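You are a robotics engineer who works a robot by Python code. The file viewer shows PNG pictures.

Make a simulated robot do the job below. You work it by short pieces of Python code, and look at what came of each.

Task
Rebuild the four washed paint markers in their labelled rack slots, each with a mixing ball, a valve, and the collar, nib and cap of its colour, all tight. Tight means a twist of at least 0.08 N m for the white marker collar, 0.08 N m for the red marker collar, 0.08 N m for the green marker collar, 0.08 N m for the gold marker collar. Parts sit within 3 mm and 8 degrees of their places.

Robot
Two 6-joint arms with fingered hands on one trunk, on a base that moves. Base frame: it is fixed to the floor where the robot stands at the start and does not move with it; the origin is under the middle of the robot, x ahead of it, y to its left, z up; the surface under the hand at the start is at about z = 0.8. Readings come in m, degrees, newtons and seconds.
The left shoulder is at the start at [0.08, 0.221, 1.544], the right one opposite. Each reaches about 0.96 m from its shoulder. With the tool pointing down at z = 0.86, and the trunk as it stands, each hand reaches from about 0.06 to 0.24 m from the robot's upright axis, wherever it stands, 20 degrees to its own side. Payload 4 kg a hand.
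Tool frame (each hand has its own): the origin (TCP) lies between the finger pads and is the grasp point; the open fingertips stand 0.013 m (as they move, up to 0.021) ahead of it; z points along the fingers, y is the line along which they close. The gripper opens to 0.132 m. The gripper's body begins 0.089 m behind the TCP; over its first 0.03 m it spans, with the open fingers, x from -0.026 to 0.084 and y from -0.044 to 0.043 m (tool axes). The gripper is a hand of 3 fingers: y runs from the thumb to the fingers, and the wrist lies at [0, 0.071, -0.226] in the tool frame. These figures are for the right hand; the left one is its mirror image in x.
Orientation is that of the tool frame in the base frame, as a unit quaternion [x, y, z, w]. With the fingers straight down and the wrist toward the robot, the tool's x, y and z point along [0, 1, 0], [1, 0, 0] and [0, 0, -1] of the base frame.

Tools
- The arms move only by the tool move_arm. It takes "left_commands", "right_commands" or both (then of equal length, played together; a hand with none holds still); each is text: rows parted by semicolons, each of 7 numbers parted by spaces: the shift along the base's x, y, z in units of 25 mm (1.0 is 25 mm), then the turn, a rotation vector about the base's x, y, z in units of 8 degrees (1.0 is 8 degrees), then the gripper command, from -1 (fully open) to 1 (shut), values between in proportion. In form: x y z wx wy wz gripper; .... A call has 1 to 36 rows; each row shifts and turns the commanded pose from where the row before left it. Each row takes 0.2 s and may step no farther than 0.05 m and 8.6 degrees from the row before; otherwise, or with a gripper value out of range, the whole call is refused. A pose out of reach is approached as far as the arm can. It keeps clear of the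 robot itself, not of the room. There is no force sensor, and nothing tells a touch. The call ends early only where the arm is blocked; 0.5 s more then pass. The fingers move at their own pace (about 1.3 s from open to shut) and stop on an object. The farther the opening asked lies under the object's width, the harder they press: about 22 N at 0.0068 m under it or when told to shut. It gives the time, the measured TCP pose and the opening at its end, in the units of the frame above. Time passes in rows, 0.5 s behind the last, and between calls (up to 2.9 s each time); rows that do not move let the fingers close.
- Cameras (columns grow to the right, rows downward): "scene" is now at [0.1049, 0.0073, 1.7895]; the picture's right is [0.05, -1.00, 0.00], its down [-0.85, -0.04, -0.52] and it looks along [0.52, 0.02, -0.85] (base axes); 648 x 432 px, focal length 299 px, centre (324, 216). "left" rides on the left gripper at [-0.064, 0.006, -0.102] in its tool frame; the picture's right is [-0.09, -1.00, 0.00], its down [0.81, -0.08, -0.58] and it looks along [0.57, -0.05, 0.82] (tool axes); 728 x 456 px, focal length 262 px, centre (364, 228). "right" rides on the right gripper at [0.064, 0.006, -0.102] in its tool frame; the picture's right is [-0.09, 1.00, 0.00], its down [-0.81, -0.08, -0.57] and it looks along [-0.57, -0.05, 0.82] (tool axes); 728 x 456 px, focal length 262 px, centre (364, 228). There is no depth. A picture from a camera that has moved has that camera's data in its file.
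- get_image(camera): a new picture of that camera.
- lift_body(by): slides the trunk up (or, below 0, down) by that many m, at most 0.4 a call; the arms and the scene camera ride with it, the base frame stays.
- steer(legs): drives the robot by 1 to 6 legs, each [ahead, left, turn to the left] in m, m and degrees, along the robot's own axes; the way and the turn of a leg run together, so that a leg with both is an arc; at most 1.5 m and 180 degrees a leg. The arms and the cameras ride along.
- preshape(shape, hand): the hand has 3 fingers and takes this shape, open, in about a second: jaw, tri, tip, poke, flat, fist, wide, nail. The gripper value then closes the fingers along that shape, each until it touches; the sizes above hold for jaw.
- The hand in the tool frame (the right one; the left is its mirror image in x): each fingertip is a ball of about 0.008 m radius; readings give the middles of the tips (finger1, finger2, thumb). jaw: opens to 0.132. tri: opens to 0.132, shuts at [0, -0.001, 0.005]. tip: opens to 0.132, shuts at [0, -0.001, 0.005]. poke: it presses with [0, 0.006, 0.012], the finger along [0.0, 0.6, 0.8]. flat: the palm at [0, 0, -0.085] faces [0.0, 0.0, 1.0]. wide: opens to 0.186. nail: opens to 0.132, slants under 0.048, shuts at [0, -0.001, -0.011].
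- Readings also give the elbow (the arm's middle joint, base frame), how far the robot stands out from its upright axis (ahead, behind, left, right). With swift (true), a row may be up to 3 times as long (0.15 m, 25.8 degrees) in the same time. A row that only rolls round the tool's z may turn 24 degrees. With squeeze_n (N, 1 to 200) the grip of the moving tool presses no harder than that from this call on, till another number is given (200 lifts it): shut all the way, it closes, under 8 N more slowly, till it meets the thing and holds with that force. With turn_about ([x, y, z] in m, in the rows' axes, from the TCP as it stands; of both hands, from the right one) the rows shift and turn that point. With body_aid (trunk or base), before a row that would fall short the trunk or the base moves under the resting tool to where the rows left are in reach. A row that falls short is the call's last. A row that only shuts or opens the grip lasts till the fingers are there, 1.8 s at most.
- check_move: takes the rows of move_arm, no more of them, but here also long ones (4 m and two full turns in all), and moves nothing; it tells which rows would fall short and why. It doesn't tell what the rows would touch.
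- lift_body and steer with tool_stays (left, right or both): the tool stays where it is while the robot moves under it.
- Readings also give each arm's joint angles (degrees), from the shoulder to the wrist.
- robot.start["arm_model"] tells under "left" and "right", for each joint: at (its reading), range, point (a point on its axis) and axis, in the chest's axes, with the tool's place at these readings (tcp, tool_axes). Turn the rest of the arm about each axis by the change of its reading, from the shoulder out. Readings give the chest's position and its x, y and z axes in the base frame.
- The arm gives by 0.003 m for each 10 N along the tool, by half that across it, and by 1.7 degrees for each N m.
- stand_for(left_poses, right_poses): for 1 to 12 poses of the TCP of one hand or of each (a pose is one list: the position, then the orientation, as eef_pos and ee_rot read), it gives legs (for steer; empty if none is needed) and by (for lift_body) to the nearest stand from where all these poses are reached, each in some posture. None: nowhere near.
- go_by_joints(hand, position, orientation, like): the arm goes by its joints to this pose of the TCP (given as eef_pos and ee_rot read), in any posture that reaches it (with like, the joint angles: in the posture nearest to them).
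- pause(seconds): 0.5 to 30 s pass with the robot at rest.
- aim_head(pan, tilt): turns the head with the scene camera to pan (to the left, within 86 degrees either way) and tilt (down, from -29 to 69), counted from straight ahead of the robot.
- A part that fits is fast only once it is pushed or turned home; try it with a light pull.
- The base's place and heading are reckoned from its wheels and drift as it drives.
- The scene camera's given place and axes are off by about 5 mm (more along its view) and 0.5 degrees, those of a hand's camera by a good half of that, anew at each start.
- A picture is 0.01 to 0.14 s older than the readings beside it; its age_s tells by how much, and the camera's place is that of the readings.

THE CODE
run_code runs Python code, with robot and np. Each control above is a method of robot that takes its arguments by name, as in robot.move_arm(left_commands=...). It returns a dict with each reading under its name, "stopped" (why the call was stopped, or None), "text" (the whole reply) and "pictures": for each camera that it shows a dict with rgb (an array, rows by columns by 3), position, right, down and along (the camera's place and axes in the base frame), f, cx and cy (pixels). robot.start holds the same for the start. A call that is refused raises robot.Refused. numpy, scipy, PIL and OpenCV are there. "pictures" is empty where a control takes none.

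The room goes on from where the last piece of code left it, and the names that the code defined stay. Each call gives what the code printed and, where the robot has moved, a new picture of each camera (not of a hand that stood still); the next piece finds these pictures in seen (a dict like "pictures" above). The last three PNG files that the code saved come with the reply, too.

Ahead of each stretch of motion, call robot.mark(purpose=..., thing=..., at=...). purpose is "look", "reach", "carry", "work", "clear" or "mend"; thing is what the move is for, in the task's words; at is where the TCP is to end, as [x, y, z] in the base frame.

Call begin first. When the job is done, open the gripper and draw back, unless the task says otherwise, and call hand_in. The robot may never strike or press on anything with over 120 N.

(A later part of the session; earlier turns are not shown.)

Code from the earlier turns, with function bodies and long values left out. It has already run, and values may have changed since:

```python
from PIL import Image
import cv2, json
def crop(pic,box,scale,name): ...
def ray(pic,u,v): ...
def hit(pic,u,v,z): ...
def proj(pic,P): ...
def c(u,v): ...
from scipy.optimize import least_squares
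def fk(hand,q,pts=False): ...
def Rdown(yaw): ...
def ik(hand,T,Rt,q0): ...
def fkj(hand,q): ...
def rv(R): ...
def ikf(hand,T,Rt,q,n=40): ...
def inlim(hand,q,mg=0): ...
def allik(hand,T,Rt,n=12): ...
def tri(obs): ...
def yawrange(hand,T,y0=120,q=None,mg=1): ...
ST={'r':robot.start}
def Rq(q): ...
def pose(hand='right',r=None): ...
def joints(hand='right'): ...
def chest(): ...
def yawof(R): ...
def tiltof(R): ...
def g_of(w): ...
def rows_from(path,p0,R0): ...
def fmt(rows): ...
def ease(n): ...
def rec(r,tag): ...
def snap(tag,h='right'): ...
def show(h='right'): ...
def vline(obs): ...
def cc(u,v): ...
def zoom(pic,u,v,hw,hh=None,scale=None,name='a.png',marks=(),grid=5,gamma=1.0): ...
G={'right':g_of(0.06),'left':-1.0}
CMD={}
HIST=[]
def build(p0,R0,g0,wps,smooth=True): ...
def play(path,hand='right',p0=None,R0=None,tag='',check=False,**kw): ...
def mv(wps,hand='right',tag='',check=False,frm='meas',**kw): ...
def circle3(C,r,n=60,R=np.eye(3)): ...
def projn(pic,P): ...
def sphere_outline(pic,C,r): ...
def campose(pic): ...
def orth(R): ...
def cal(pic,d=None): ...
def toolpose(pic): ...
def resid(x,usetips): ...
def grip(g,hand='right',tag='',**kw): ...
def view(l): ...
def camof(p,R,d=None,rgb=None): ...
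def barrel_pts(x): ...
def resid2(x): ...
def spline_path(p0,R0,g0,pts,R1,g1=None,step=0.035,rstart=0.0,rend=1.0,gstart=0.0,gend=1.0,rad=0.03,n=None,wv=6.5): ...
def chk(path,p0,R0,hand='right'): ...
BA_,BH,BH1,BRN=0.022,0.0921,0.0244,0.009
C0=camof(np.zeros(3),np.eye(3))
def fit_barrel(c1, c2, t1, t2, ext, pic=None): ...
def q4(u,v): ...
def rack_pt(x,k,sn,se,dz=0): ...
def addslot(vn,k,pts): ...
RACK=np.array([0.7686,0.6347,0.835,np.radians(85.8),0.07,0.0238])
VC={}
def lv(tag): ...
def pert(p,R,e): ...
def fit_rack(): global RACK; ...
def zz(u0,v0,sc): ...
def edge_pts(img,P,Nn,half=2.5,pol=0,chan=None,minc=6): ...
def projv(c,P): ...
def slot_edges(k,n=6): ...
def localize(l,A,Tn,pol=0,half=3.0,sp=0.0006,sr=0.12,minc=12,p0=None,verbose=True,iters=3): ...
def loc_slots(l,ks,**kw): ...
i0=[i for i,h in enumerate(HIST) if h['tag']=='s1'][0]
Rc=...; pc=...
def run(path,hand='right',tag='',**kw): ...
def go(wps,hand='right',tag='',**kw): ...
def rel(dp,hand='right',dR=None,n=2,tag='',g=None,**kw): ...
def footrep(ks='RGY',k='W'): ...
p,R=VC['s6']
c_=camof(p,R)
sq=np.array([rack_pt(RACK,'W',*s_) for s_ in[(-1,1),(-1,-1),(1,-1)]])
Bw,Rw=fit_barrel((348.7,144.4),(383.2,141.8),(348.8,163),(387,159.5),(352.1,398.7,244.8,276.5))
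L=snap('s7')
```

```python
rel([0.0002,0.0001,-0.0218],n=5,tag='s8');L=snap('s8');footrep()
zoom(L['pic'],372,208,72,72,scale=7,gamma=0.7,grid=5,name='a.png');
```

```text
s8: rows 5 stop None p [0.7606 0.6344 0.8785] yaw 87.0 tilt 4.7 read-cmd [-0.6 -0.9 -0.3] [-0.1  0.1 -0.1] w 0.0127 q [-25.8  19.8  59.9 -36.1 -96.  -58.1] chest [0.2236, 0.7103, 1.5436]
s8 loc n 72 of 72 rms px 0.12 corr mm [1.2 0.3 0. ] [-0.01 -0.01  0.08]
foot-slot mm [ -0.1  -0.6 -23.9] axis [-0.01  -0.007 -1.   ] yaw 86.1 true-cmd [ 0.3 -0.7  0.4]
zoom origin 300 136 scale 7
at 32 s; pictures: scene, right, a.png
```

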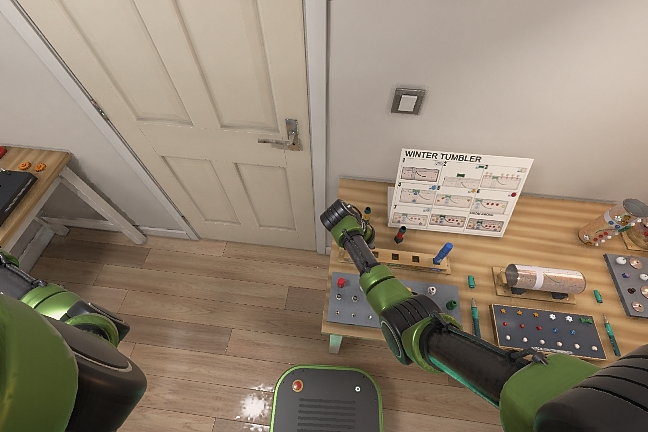

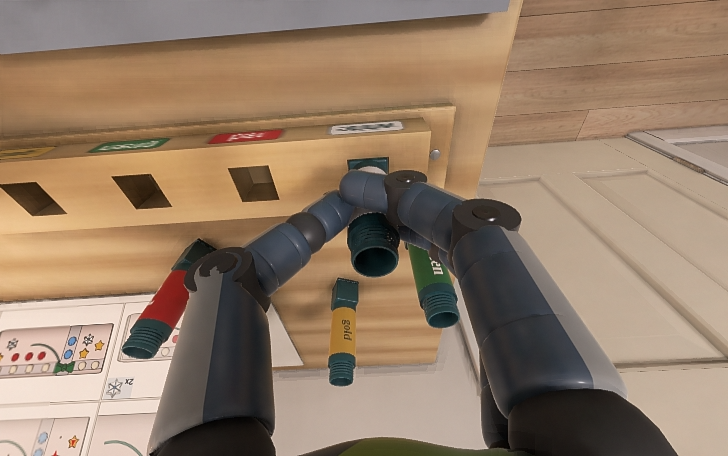

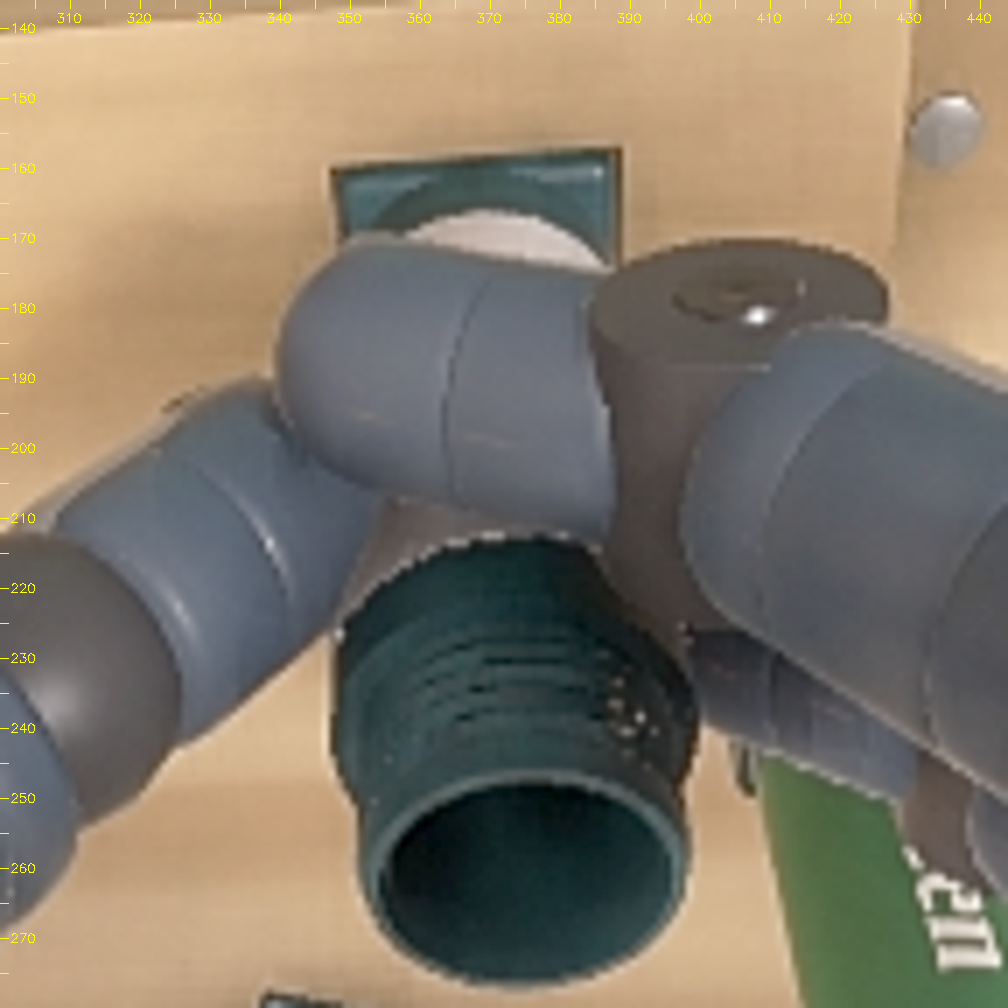

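```python
p,R=CMD['right']
robot.mark(purpose='clear',thing='white marker barrel',at=[0.765,0.635,0.945])
go([dict(g=g_of(0.044),n=3,gnow=True),dict(p=p+[0.004,0,0.066],R=Rdown(88),v=0.02)],tag='s9');L=snap('s9')
for t in('s1','s8','s9'): print(t,lv(t)['p'])
```

```text
s9: rows 7 stop None p [0.7664 0.6339 0.9438] yaw 88.2 tilt 0.1 read-cmd [ 1.2 -1.4 -1. ] [ 0.1 -0.   0.2] w 0.0436 q [ -24.9   21.2   69.   -36.6 -106.8  -68.9] chest [0.2237, 0.7103, 1.5436]
s1 [0.7637 0.634  0.9413]
s8 [0.7606 0.6344 0.8785]
s9 [0.7664 0.6339 0.9438]
at 35 s; pictures: scene, right
```

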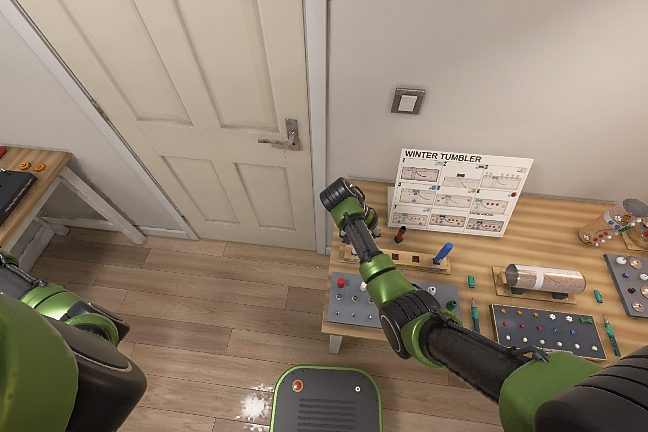

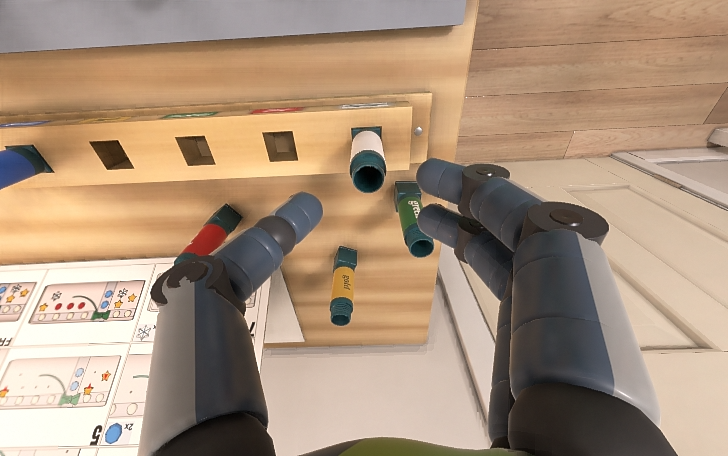

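```python
loc_slots(L,'RGY')
def cam(tag):
    l=lv(tag); p,R=VC[tag] if tag in VC else view(l); return camof(p,R,rgb=l['pic']['rgb'])
zoom(cam('s9'),380,240,70,95,scale=6,gamma=0.7,grid=5,name='a.png');
zoom(cam('s8'),165,295,60,70,scale=7,gamma=0.7,grid=5,name='b.png');
zoom(cam('s9'),220,225,30,30,scale=14,gamma=0.7,grid=5,name='c.png');
```

```text
s9 loc n 72 of 72 rms px 0.13 corr mm [-0.3  0.6 -0. ] [ 0.01  0.02 -0.02]
zoom origin 310 145 scale 6
zoom origin 105 225 scale 7
zoom origin 190 195 scale 14
at 35 s; pictures: a.png, b.png, c.png
```

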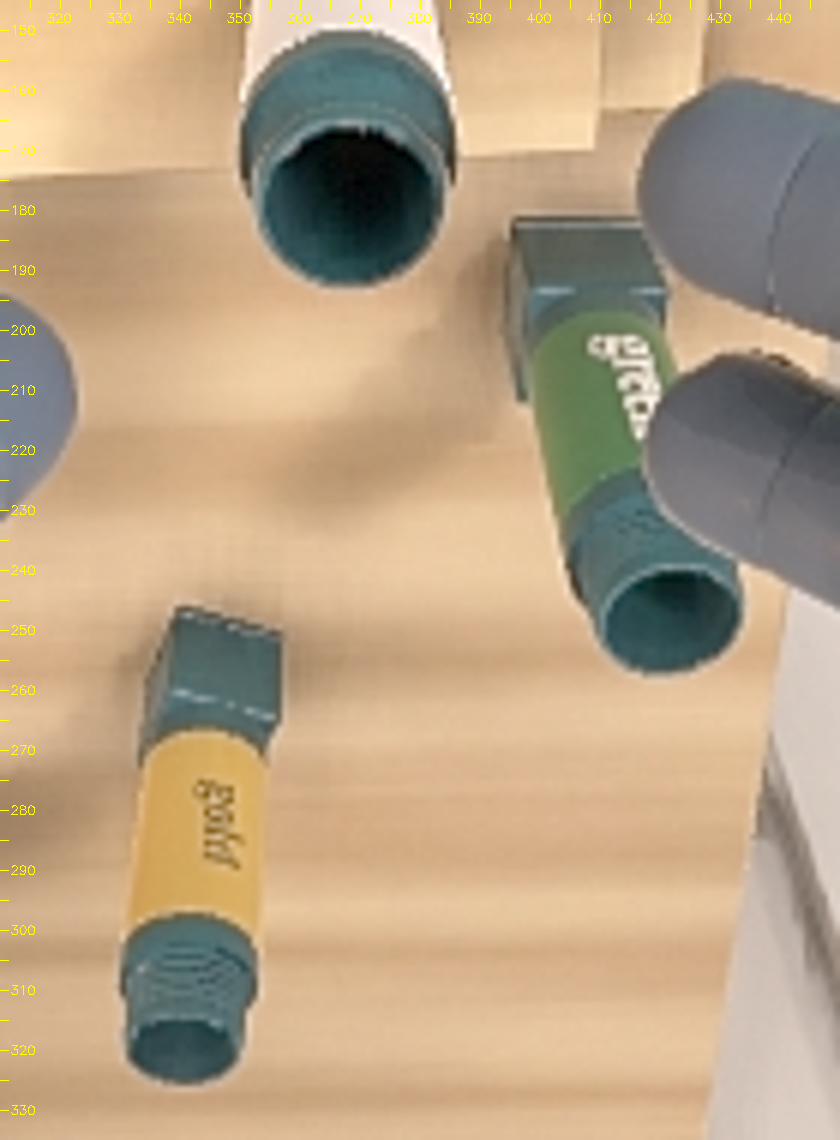

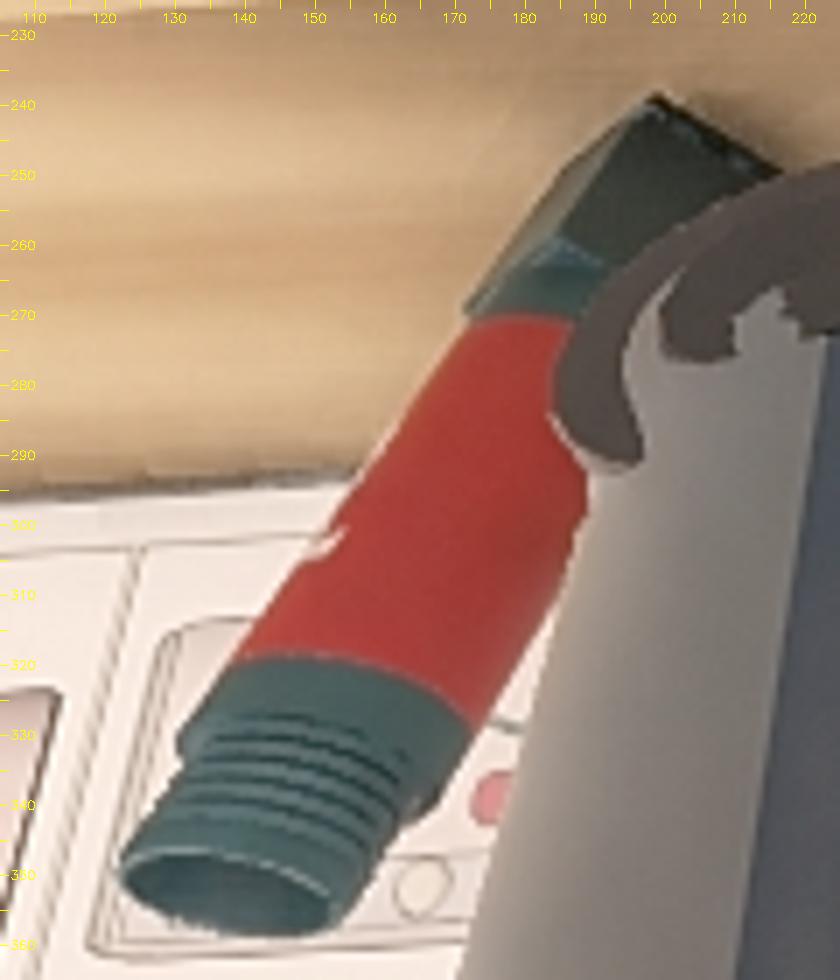

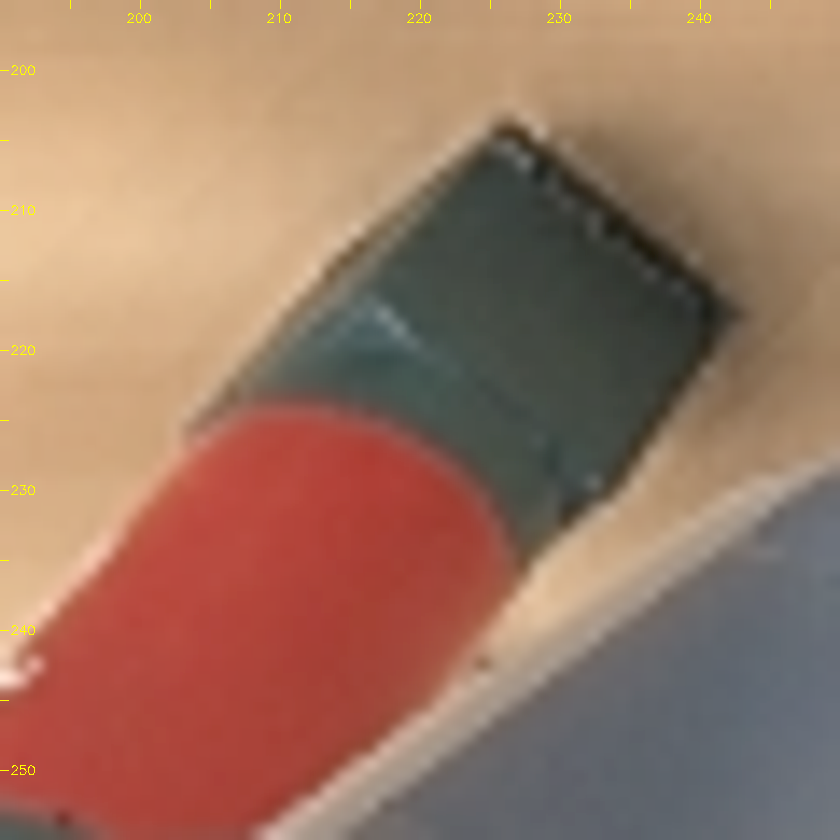

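```python
c9=cam('s9');c8=cam('s8')
def standing(obs,x0):
    # obs: (cam,name,u,v); x: cx,cy,z0,yaw ; c1 is left, c2 right of the face whose edge runs along yaw
    def pts(x):
        e=np.array([np.cos(x[3]),np.sin(x[3]),0]);n=np.array([-np.sin(x[3]),np.cos(x[3]),0]);C=np.array(x[:3])
        return {'neck':C+[0,0,BH],'c1':C+(n-e)*BA_/2,'c2':C+(n+e)*BA_/2,'t1':C+(n-e)*BA_/2+[0,0,BH1],'t2':C+(n+e)*BA_/2+[0,0,BH1]}
    def f(x):
        P=pts(x);return np.r_[np.concatenate([(proj(c,P[k])-[u,v])/0.5 for c,k,u,v in obs]),(x[2]-0.801)/0.002]
    so=least_squares(f,x0,x_scale=0.001);print(so.x[:3].round(4),np.degrees(so.x[3]).round(1),'cost',so.cost.round(1));return so.x
BG=standing([(c9,'c1',395.3,181.2),(c9,'t1',398.5,193.7),(c9,'t2',421.5,193.7),(c9,'neck',422,248),(c8,'neck',443.5,319.5)],[.83,.66,.8,1.5])
BY=standing([(c9,'c1',339.5,246),(c9,'c2',357,250.5),(c9,'t1',338.3,260.2),(c9,'t2',356.8,265),(c9,'neck',340.7,320),(c8,'neck',341,383)],[.9,.59,.8,1.2])
BR=standing([(c9,'c1',226,203.3),(c9,'c2',243,217.3),(c9,'t1',216.5,216.8),(c9,'t2',233.5,231),(c8,'c1',198.7,238),(c8,'t1',184.5,259.5),(c8,'neck',138.2,352.5)],[.83,.47,.8,.8])
print('white neck in rack',hit(c9,368.4,179,RACK[2]-0.0235+BH), tri([(c9,368.4,179),(c8,375.4,260.3)]))
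print('card bottom',hit(c8,110,296.5,.801),hit(c9,20,265,.801),hit(c9,150,258,.801),'left foot',hit(c9,304,342,.801))
```

```text
[0.8346 0.6674 0.8017] 82.5 cost 3.2
[0.9112 0.592  0.8033] 63.6 cost 1.6
[0.8395 0.4729 0.8022] 28.1 cost 5.3
white neck in rack [0.76918533 0.63449396 0.90327599] (array([0.7695638 , 0.63464881, 0.90246966]), [0.0002, 0.0002])
card bottom [0.88846963 0.33851793 0.801     ] [0.87732395 0.18072494 0.801     ] [0.887125   0.35004399 0.801     ] left foot [1.09113225 0.49216329 0.801     ]
at 35 s; pictures: none, as the robot has not moved
```

```python
robot.mark(purpose='reach',thing='green marker barrel',at=[0.835,0.667,0.873])
r=robot.preshape(shape='tri',hand='right');ST['r']=r;G['right']=-1.0;show();print(r['right_fingertips'],r['right_shape'])
L=snap('t0')
```

```text
t 35.6 stop None p [0.7665 0.634  0.944 ] yaw 88.2 tilt 0.11 w 0.132 q [ -24.9   21.2   69.   -36.7 -106.8  -68.9] chest [0.2237, 0.7103, 1.5436]
[[0.0121, 0.073, 0.0065], [-0.0126, 0.0726, 0.0061], [0.0003, -0.0751, 0.0053]] tri
at 36 s; pictures: scene, right
```

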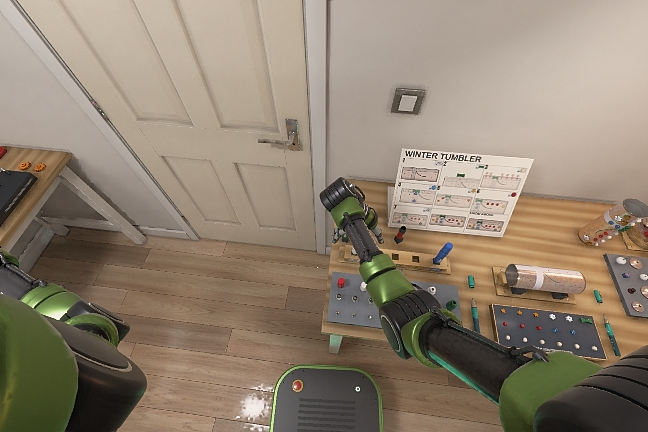

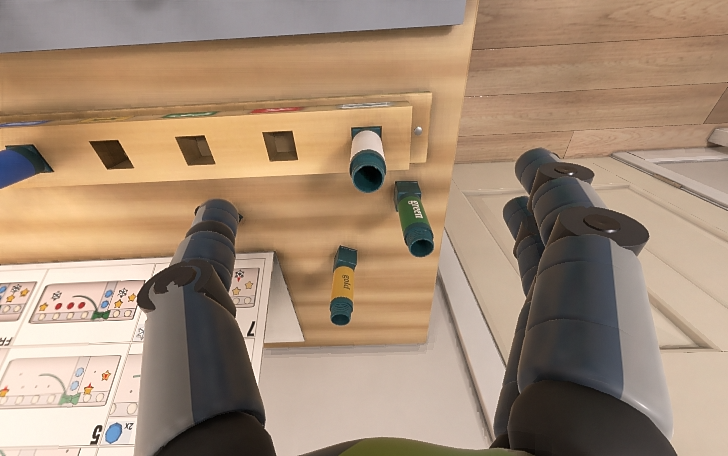

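```python
def reach(P,yaw,q=None):
    cp,cR=chest();q0_=joints() if q is None else q
    q,ok=ikf('right',cR.T@(np.array(P)-cp),cR.T@Rdown(yaw),q0_);return (q.round(0).tolist(),ok and inlim('right',q))
for nm,B,yaws in(('G',BG,(110,130,150)),('Y',BY,(130,150,165)),('R',BR,(90,110,120,140))):
    for y in yaws: print(nm,y,reach([B[0],B[1],0.875],y))
for k in 'WRGY':
    S=rack_pt(RACK,k,0,0);print(k,S.round(4),[ (y,reach([S[0],S[1],0.95],y)[1]) for y in(60,70,80,90,100,160,170,180,190)])
p,R=CMD['right']
print(chk(build(p,R,-1,[dict(p=[BY[0],BY[1],0.93],R=Rdown(160)),dict(p=[BY[0],BY[1],0.875])]),p,R))
```

```text
G 110 ([-26.0, 43.0, 18.0, -42.0, -72.0, -67.0], True)
G 130 ([-26.0, 32.0, 39.0, -43.0, -67.0, -88.0], True)
G 150 ([-25.0, 26.0, 49.0, -39.0, -56.0, -109.0], True)
Y 130 ([-16.0, 41.0, 26.0, -43.0, -56.0, -94.0], False)
Y 150 ([-14.0, 44.0, 17.0, -45.0, -39.0, -105.0], True)
Y 165 ([-13.0, 37.0, 30.0, -32.0, -35.0, -131.0], True)
R 90 ([-6.0, 32.0, 39.0, -41.0, -80.0, -73.0], True)
R 110 ([-6.0, 26.0, 50.0, -42.0, -70.0, -91.0], True)
R 120 ([-5.0, 23.0, 54.0, -40.0, -64.0, -101.0], True)
R 140 ([-4.0, 19.0, 60.0, -34.0, -53.0, -122.0], True)
W [0.7691 0.6348 0.8347] [(60, False), (70, True), (80, True), (90, True), (100, True), (160, True), (170, True), (180, True), (190, True)]
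R [0.7639 0.5651 0.8347] [(60, False), (70, True), (80, True), (90, True), (100, True), (160, True), (170, True), (180, True), (190, False)]
G [0.7586 0.4953 0.8347] [(60, False), (70, True), (80, True), (90, True), (100, True), (160, True), (170, True), (180, False), (190, False)]
Y [0.7534 0.4255 0.8347] [(60, True), (70, True), (80, True), (90, True), (100, True), (160, True), (170, False), (180, False), (190, False)]
True
at 36 s; pictures: scene
```

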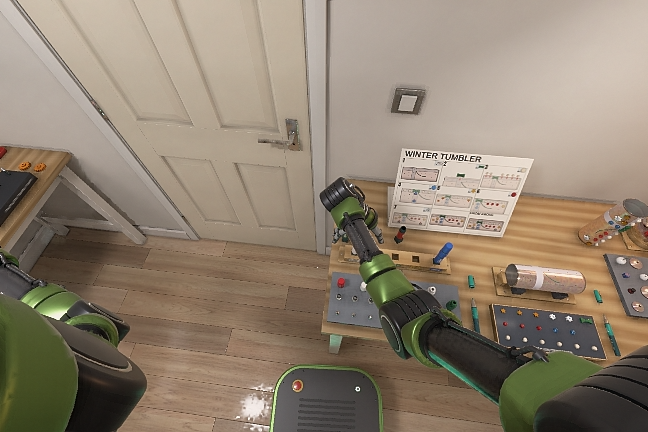

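```python
CMD['right']=(CMD['right'][0]+np.array([0.0003,-0.0005,-0.0002]),CMD['right'][1])
def gosp(pts,R1,g1=None,tag='',extra=(),hand='right',check=True,**kw):
    mk={k:kw.pop(k) for k in list(kw) if k in('squeeze_n',)}
    p0,R0=CMD[hand];path=spline_path(p0,R0,G[hand],pts,R1,g1,**kw)
    if extra: path+=build(*path[-1],list(extra))
    if check and not chk(path,p0,R0,hand): raise RuntimeError('unreachable')
    return run(path,hand,tag,**mk)
def tcp_for(C,yaw,off=(0,0.002),z=None):
    R=Rdown(yaw);P=np.array([C[0],C[1],z])-R@np.array([off[0],off[1],0]);return P
T=tcp_for(BG,125,z=0.905)
robot.mark(purpose='reach',thing='green marker barrel',at=[0.835,0.667,0.875])
gosp([T+[0,0,0.035],T],Rdown(125),g_of(0.044),tag='g0',step=0.016,rend=0.75,gend=0.6);L=snap('g0');print(L['tips'])
c_=cam('g0');zoom(c_,372,190,72,72,scale=7,gamma=0.7,marks=[projv(c_,circle3([BG[0],BG[1],BG[2]+BH],0.0092))]);
```

```text
g0: rows 8 stop None p [0.836  0.6652 0.9046] yaw 125.2 tilt 0.2 read-cmd [ 0.2 -0.6 -0.4] [0.2 0.1 0.2] w 0.0416 q [-25.4  29.3  49.4 -40.8 -75.  -90. ] chest [0.2241, 0.7105, 1.5436]
[[ 0.0116  0.0269  0.0056]
 [-0.0115  0.0282  0.005 ]
 [ 0.0004 -0.0285  0.0029]]
zoom origin 300 118 scale 7
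at 38 s; pictures: scene, right, a.png
```

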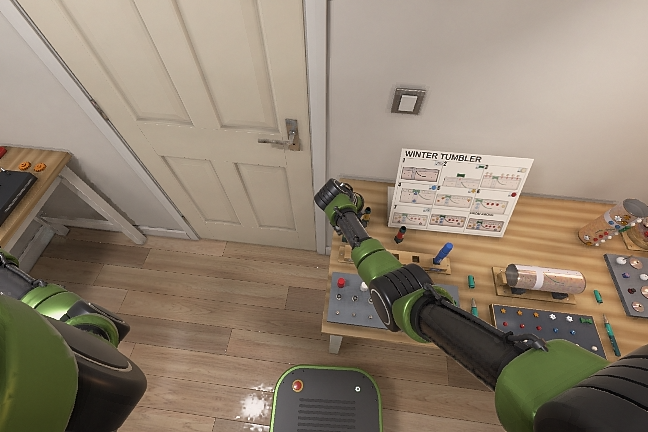

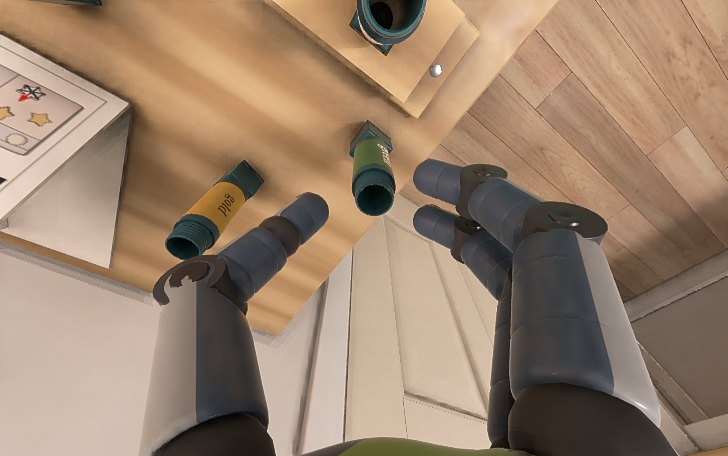

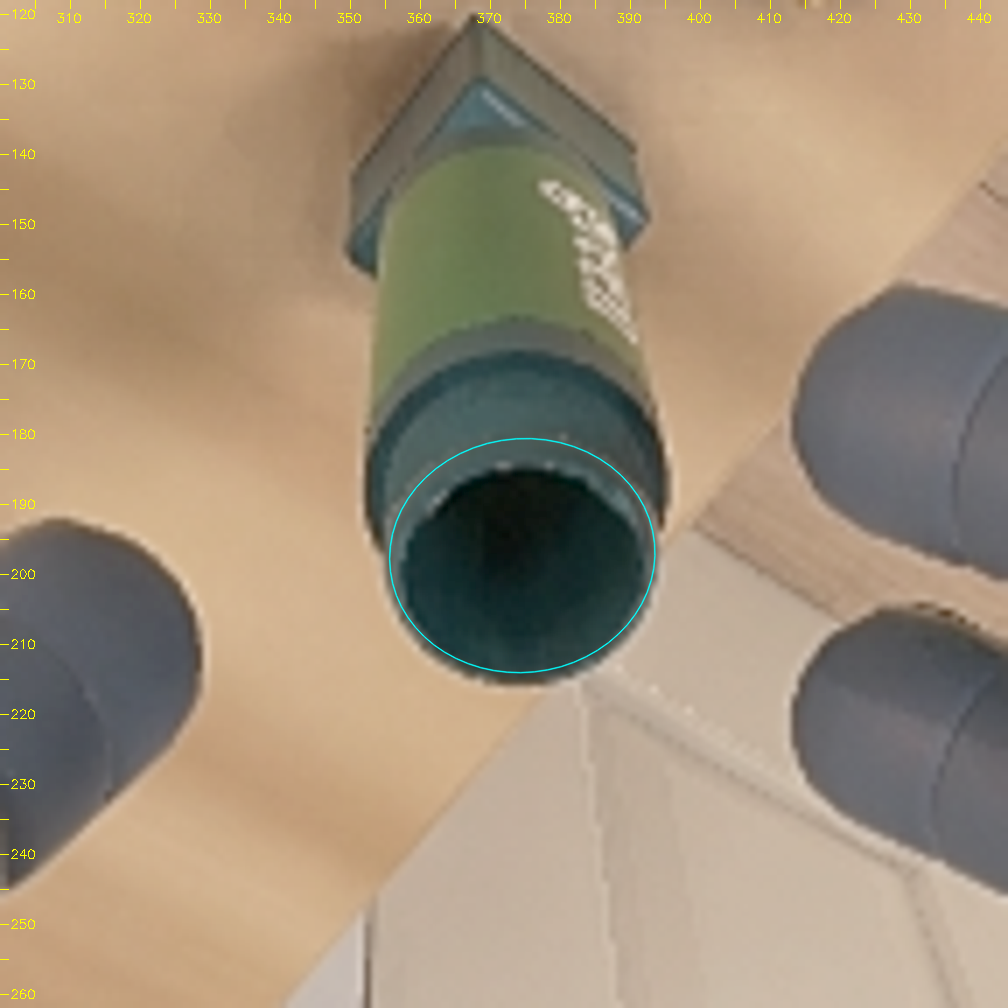

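```python
def fitb(corners,ext,rz0=0,upright=False,z0=0.068,Rup=None):
    # corners: (sx,sy,level,u,v) in barrel frame (aligned with tool axes when rz=0)
    def model(x):
        B=x[:3];R=cv2.Rodrigues(np.r_[x[3:5],0.])[0]@cv2.Rodrigues(np.array([0,0,x[5]]))[0]
        return B,R
    def f(x):
        B,R=model(x);res=[]
        for sx,sy,lv_,u,v in corners: res+=list((proj(C0,B+R@[sx*BA_/2,sy*BA_/2,-BH1*lv_])-[u,v])/0.5)
        rim=projv(C0,circle3(B+R@[0,0,-BH],x[6],120,R))
        res+=list((np.array([rim[:,0].min(),rim[:,0].max(),rim[:,1].min(),rim[:,1].max()])-ext)/0.4)
        res.append((x[6]-0.0092)/0.0001)
        if Rup is not None: res+=list((Rup@R[:,2])[:2]/0.002)
        return np.array(res)
    so=least_squares(f,[0,0,z0,0,0,np.radians(rz0),0.0092],x_scale=0.001);B,R=model(so.x)
    print('foot',(B*1000).round(1),'rot',np.degrees(so.x[3:6]).round(1),'top',((B+R@[0,0,-BH])*1000).round(1),'cost',round(so.cost,1))
    return B,R
p,R=view(L)
B_,R_=fitb([(1,1,0,368,120.2),(1,1,1,368.7,130),(1,-1,0,350.3,143.5),(1,-1,1,349.3,154),(-1,1,0,391,139),(-1,1,1,393,149.5)],(355.3,394.2,182.7,216),rz0=-45,z0=0.1,Rup=R)
print(p+R@B_,BG[:3],'cmd',CMD['right'][0],'view',p)
```

```text
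foot [ -0.3   2.2 102.3] rot [  0.1   0.1 -46.1] top [-0.5  2.4 10.2] cost 4.6
[0.83519219 0.66781513 0.8023844 ] [0.83462571 0.66740301 0.80165666] cmd [0.83577286 0.6657647  0.905     ] view [0.83621185 0.6655384  0.90468759]
at 38 s; pictures: none, as the robot has not moved
```

```python
p,R=CMD['right'];d=R@np.array([-0.0004,0.0008,0]);d[2]=0.875-p[2]
go([dict(p=p+d,n=3),dict(n=1),dict(g=g_of(0.013),n=1)],tag='g1',squeeze_n=15);L=snap('g1');print(L['tips'])
zoom(L['pic'],372,205,72,72,scale=7,gamma=0.7);
```

```text
g1: rows 5 stop None p [0.8368 0.6677 0.8756] yaw 125.2 tilt 0.2 read-cmd [1.2 1.1 0.6] [0.2 0.1 0.2] w 0.0182 q [-25.5  32.7  38.3 -42.4 -69.3 -84.5] chest [0.2241, 0.7105, 1.5436]
[[ 0.0119  0.0156  0.0049]
 [-0.0125  0.0157  0.0042]
 [ 0.0005 -0.0137  0.0027]]
zoom origin 300 133 scale 7
at 41 s; pictures: scene, right, a.png
```

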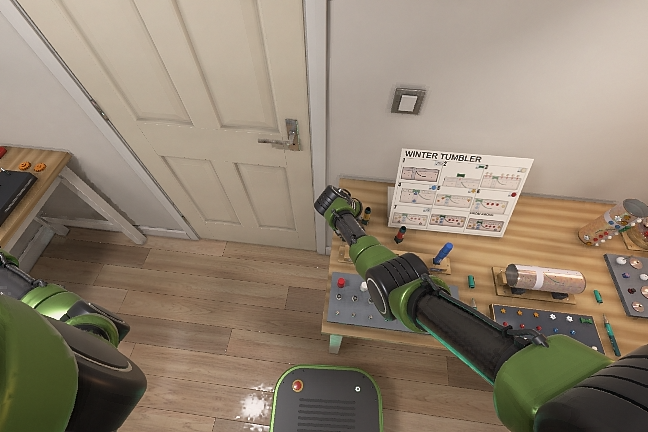

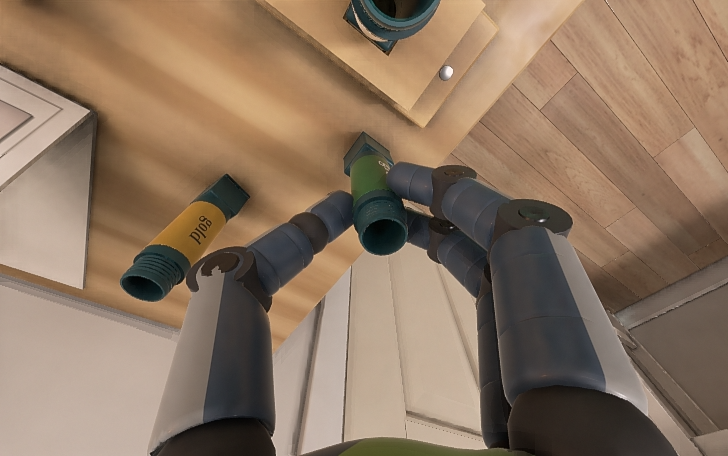

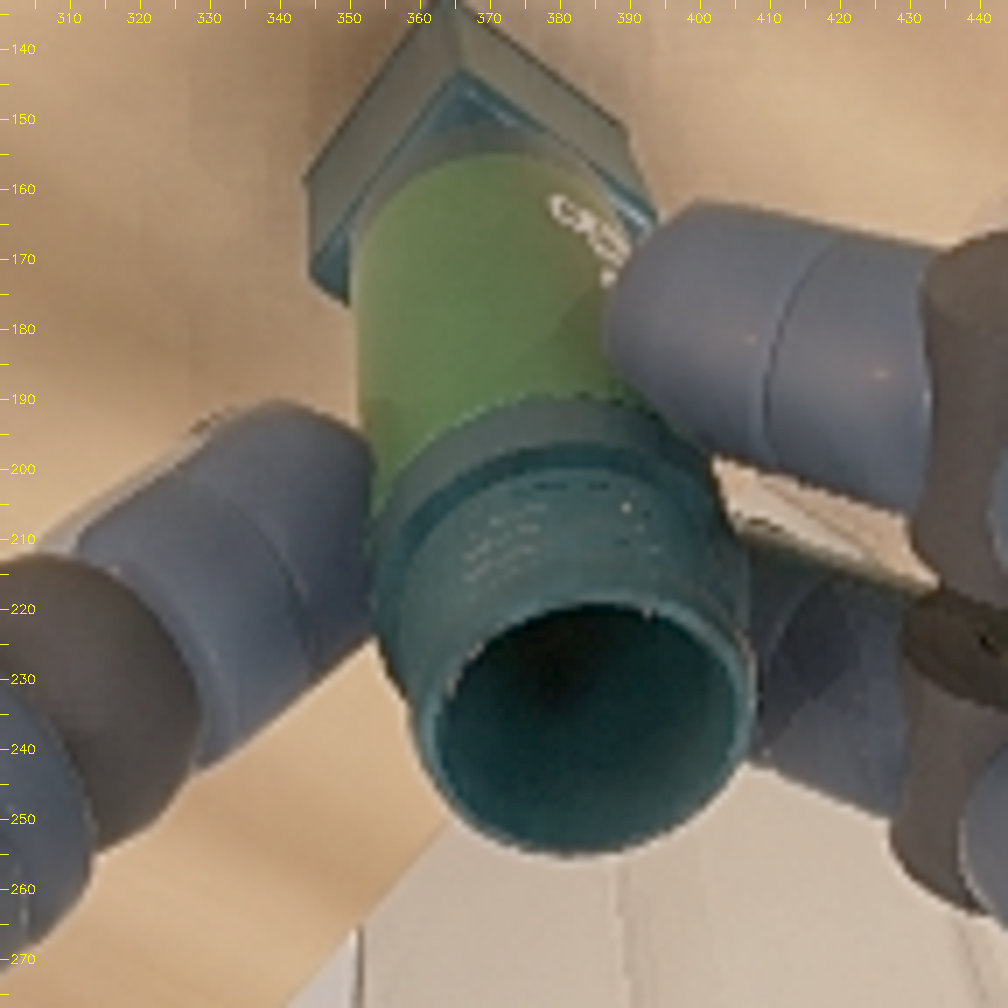

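```python
Bw,Rw=fitb([(1,1,0,363.8,131.3),(1,1,1,365.3,143),(1,-1,0,343.3,159),(1,-1,1,344,172.3),(-1,1,0,389.5,151.7),(-1,1,1,394.5,164.7)],(359.8,408,217,255.3),rz0=-45,z0=0.072)
def place_pose(k,h,Bw,Rw,yaw_hint):
    best=None
    for j in range(4):
        Rt=Rdown(np.degrees(RACK[3])+90*j)@Rw.T; e=abs((yawof(Rt)-yaw_hint+180)%360-180)
        if best is None or e<best[0]: best=(e,Rt)
    Rt=best[1];return rack_pt(RACK,k,0,0,h)-Rt@Bw,Rt
Tt,Rt=place_pose('G',0.02,Bw,Rw,128);print(Tt,yawof(Rt),tiltof(Rt))
p,R=CMD['right']
robot.mark(purpose='carry',thing='green marker barrel',at=[0.759,0.495,0.883])
gosp([p+[0,0,0.075],Tt+[0,0,0.025],Tt],Rt,tag='g2',step=0.022,rstart=0.15,rend=0.9);L=snap('g2');print(L['tips'])
zoom(L['pic'],372,190,72,72,scale=7,gamma=0.7);
```

```text
foot [ 0.6 -1.1 70.7] rot [  3.8  -0.  -47.4] top [  0.6   5.  -21.2] cost 5.4
[0.76131505 0.49288531 0.92527485] 128.33098609248165 3.753900349589632
g2: rows 13 stop None p [0.7624 0.493  0.9243] yaw 128.1 tilt 3.6 read-cmd [ 1.1  0.1 -1. ] [-0.2 -0.  -0.3] w 0.0177 q [  -6.7    7.1   85.8  -31.8  -74.4 -117.7] chest [0.2235, 0.7092, 1.5434]
[[ 0.0119  0.0156  0.0049]
 [-0.0125  0.0157  0.0042]
 [ 0.0005 -0.0137  0.0027]]
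zoom origin 300 118 scale 7
at 45 s; pictures: scene, right, a.png
```

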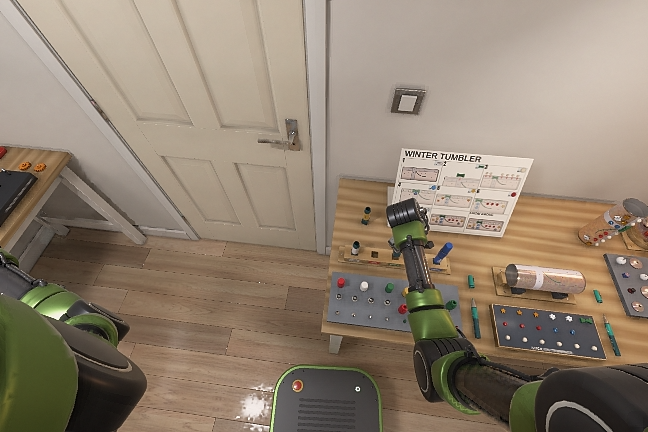

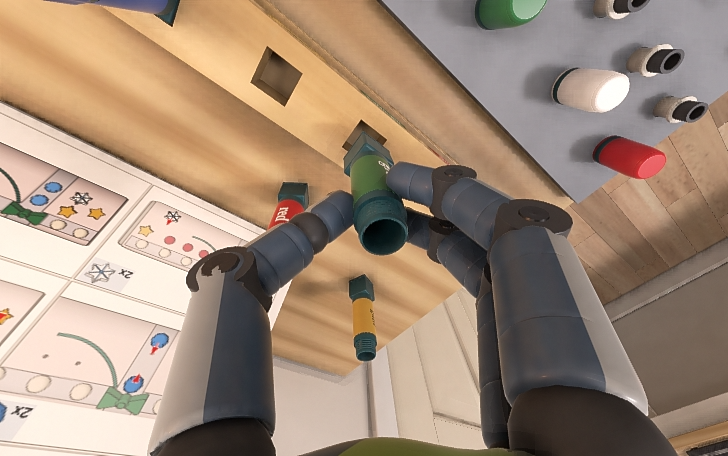

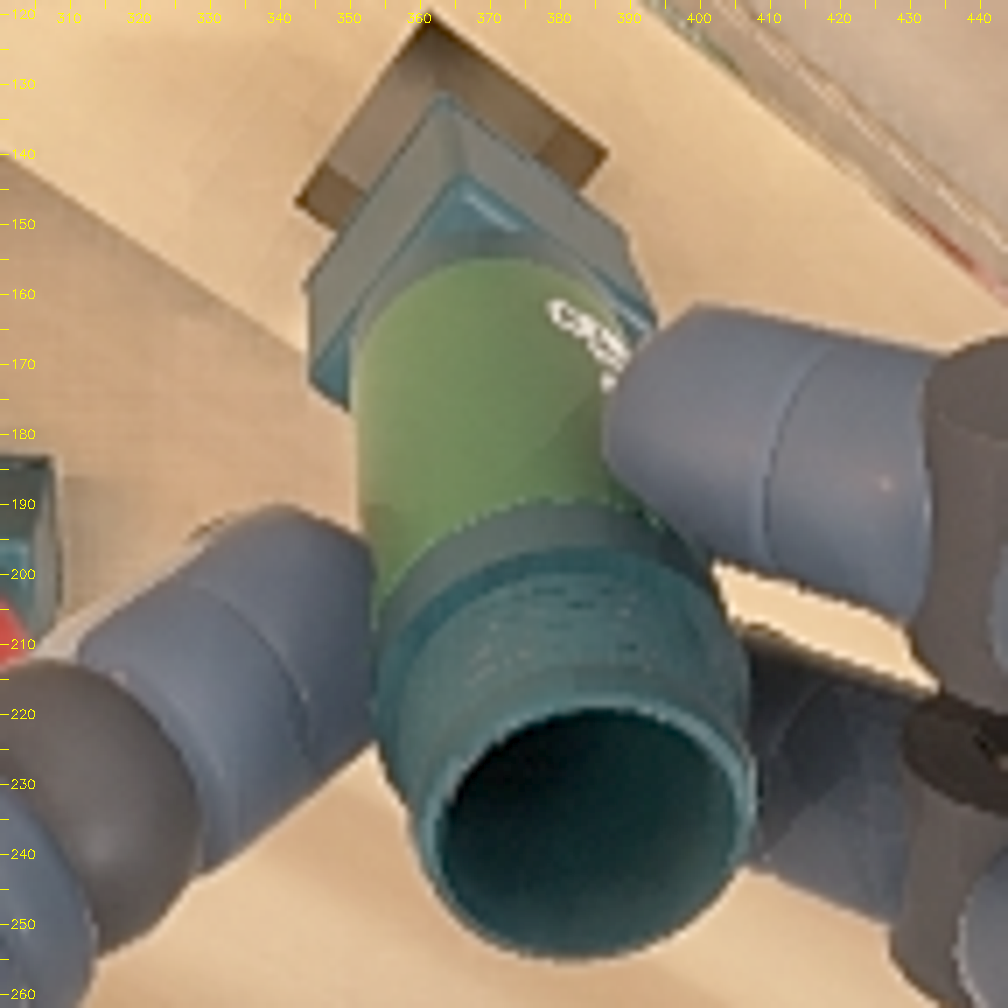

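```python
def slot_sel(spec):
    A=[];Tn=[]
    for k,es in spec.items():
        a,t=slot_edges(k)
        for e in es: A.append(a[6*e:6*e+6]);Tn.append(t[6*e:6*e+6])
    return np.vstack(A),np.vstack(Tn)
def footrep(spec,k):
    p,R=localize(L,*slot_sel(spec));S=rack_pt(RACK,k,0,0);e=p+R@Bw-S
    print('foot-slot mm',(e*1000).round(1),'axis',(R@Rw[:,2]).round(3),'yaw %.1f'%(yawof(R@Rw)%90),'true-cmd',((p-CMD['right'][0])*1000).round(1));return e
Bw,Rw=fitb([(1,1,0,363.5,131.3),(1,1,1,365.5,143),(1,-1,0,343.3,159),(1,-1,1,344.3,172.3),(-1,1,0,389.5,151.7),(-1,1,1,394.5,164.7)],(360,408.2,216.7,255),rz0=-45,z0=0.072)
e=footrep({'Y':[0,1,2,3],'G':[0,3]},'G')
```

```text
foot [ 0.5 -1.1 70.9] rot [  3.8  -0.  -47.4] top [  0.6   5.1 -21. ] cost 5.0
g2 loc n 36 of 36 rms px 0.16 corr mm [-0.9  0.6  0.5] [ 0.02  0.03 -0.01]
foot-slot mm [ 1.3  0.6 20.3] axis [ 0.003 -0.004 -1.   ] yaw 85.5 true-cmd [1.1 0.8 0.5]
at 45 s; pictures: none, as the robot has not moved
```

```python
rel([-0.0011,-0.0006,-0.0175],n=3,tag='g3');L=snap('g3');e=footrep({'Y':[0,1,2,3]},'G')
zoom(L['pic'],368,152,36,26,scale=17,gamma=0.7,grid=5,name='a.png');
```

```text
g3: rows 3 stop None p [0.7609 0.4931 0.9091] yaw 128.4 tilt 3.9 read-cmd [0.7 0.8 1.3] [0.1 0.1 0.1] w 0.0177 q [  -6.5    7.2   82.8  -31.7  -71.7 -116.7] chest [0.2236, 0.7091, 1.5434]
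g3 loc n 24 of 24 rms px 0.14 corr mm [-0.1 -0.1 -0.2] [ 0.01  0.   -0.  ]
foot-slot mm [-0.1  0.9  3.3] axis [-0.     0.001 -1.   ] yaw 85.9 true-cmd [1.1 1.3 1.1]
zoom origin 332 126 scale 17
at 46 s; pictures: scene, right, a.png
```

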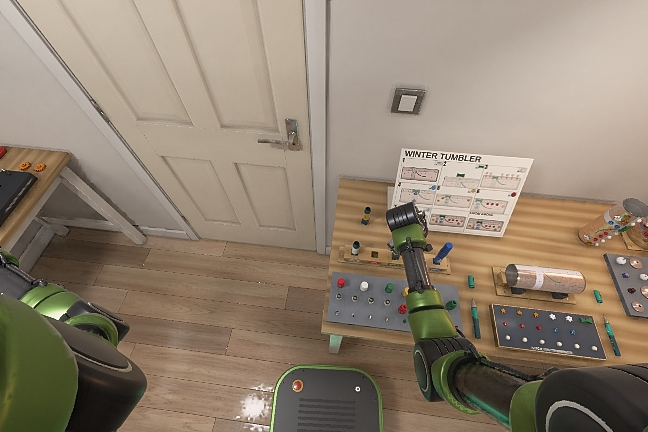

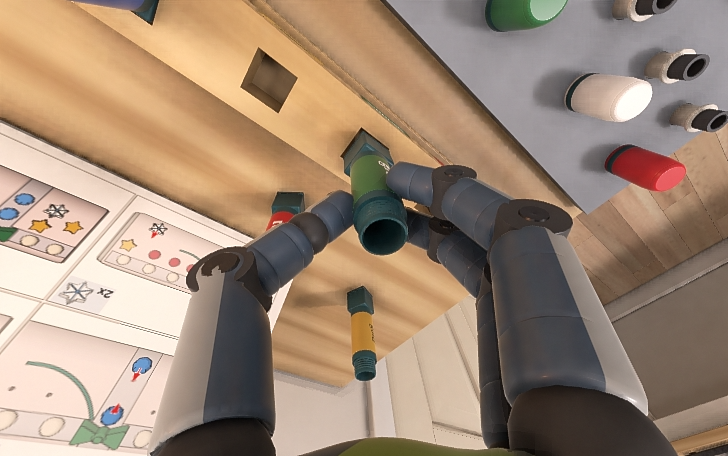

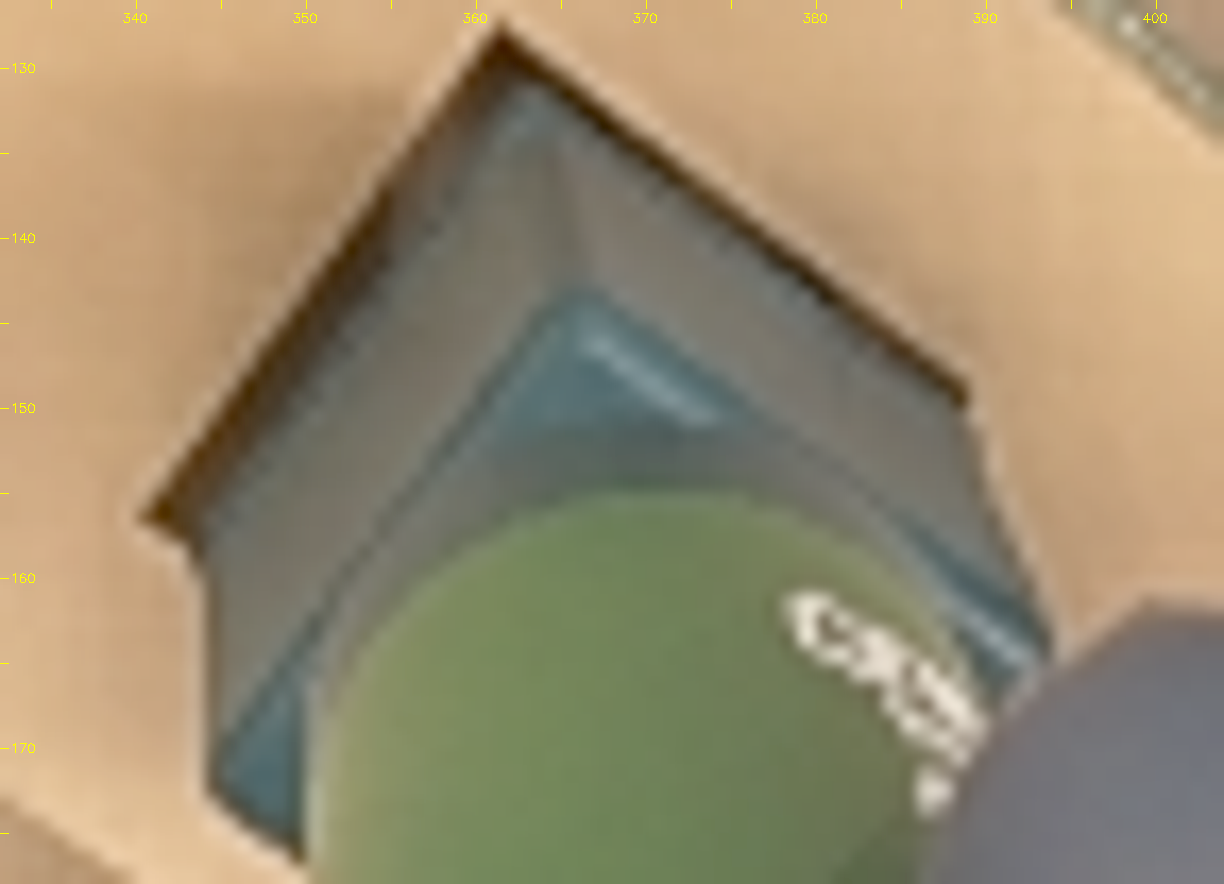

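```python
p,R=CMD['right']
go([dict(p=p+[0,-0.0009,-0.001],n=1),dict(p=p+[0,-0.001,-0.007],n=2)],tag='g4');L=snap('g4');e=footrep({'Y':[0,1,2,3]},'G')
if e[2]<-0.0025:
    rel([0,0,-0.0245-e[2]],n=4,tag='g5');L=snap('g5');e=footrep({'Y':[0,1,2,3]},'G')
zoom(L['pic'],372,200,72,72,scale=7,gamma=0.7);
```

```text
g4: rows 3 stop None p [0.7618 0.4934 0.9056] yaw 128.6 tilt 3.7 read-cmd [1.6 2.1 4.8] [ 0.  -0.1  0.2] w 0.0179 q [  -6.3    7.3   82.   -31.8  -70.9 -116.4] chest [0.2224, 0.7116, 1.5441]
g4 loc n 24 of 24 rms px 0.13 corr mm [-0.9 -0.3 -0.3] [ 0.    0.03 -0.02]
foot-slot mm [0.1 0.3 0. ] axis [ 0.004  0.001 -1.   ] yaw 85.9 true-cmd [0.9 1.8 4.8]
zoom origin 300 128 scale 7
at 47 s; pictures: scene, right, a.png
```

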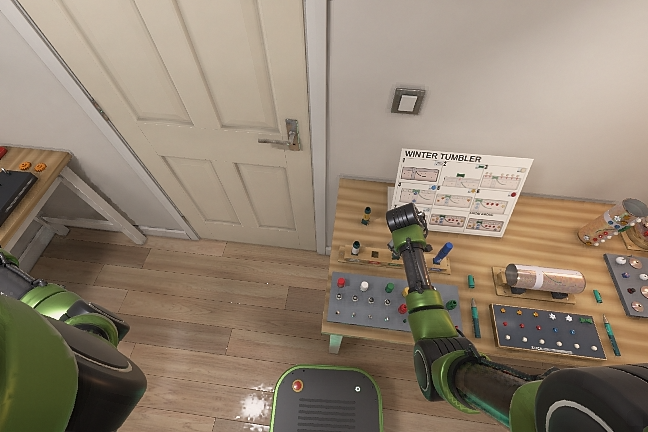

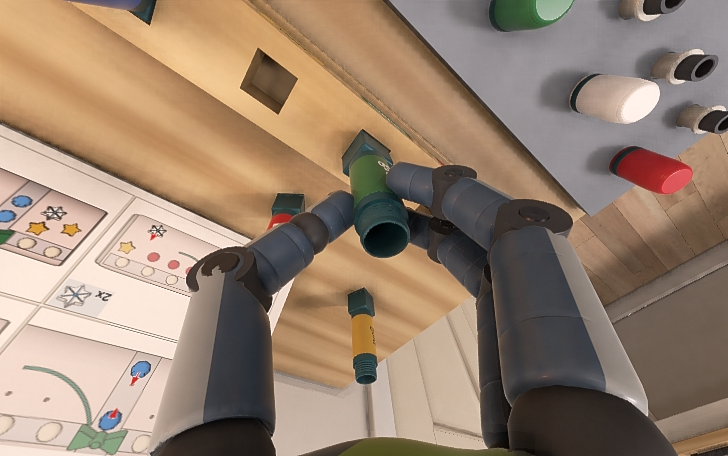

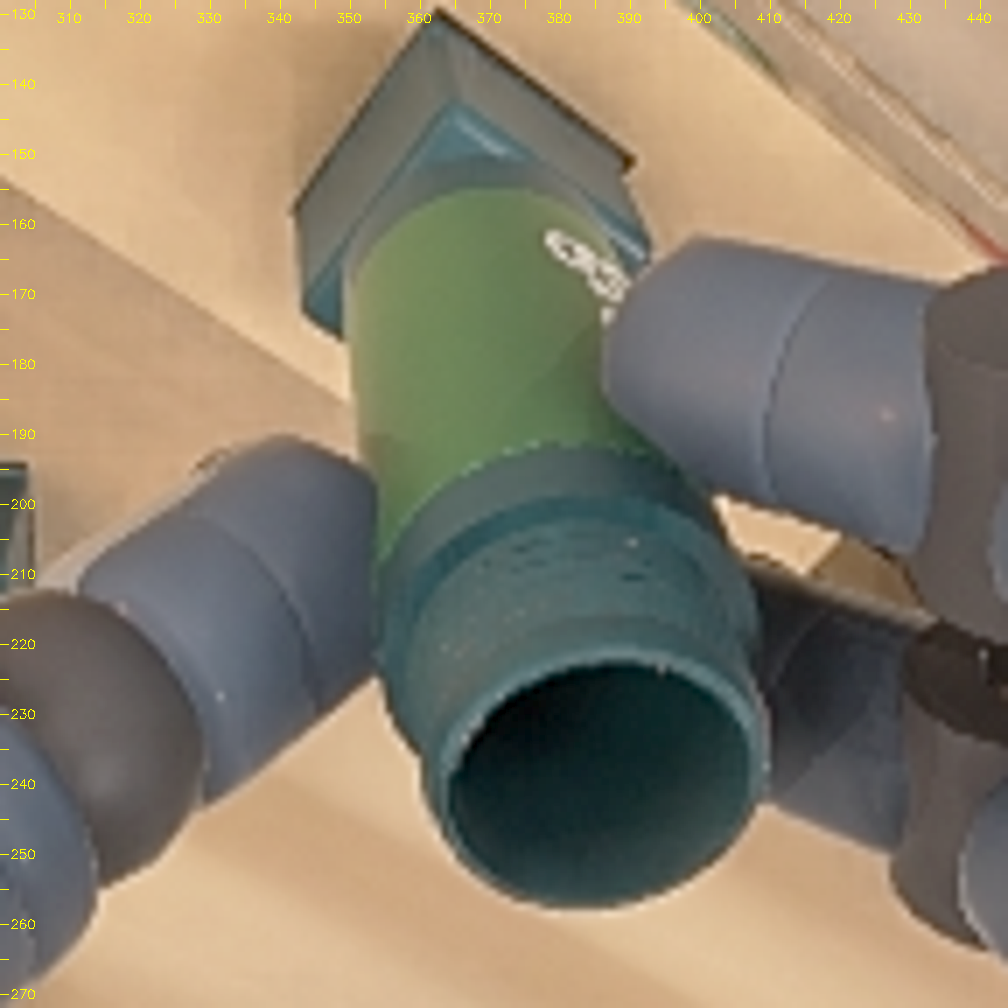

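```python
def slot_poly(k,dz=0): return np.array([rack_pt(RACK,k,*s_,dz) for s_ in[(-1,-1),(-1,1),(1,1),(1,-1),(-1,-1)]])
def foot_poly(B,R,lv_=0,a=BA_): return np.array([B+R@[sx*a/2,sy*a/2,-BH1*lv_] for sx,sy in[(1,1),(1,-1),(-1,-1),(-1,1),(1,1)]])
ims=[]
for t in('g3','g4'):
    c_=cam(t);ims.append(zoom(c_,368,150,32,24,scale=18,gamma=0.7,name=None,marks=[projv(c_,slot_poly('G')),projv(C0,foot_poly(Bw,Rw))]))
Image.fromarray(np.vstack(ims)).save('a.png')
zoom(cam('g4'),368,150,32,24,scale=20,gamma=0.7,name='b.png');
```

```text
zoom origin 336 126 scale 18
zoom origin 336 126 scale 18
zoom origin 336 126 scale 20
at 47 s; pictures: a.png, b.png
```

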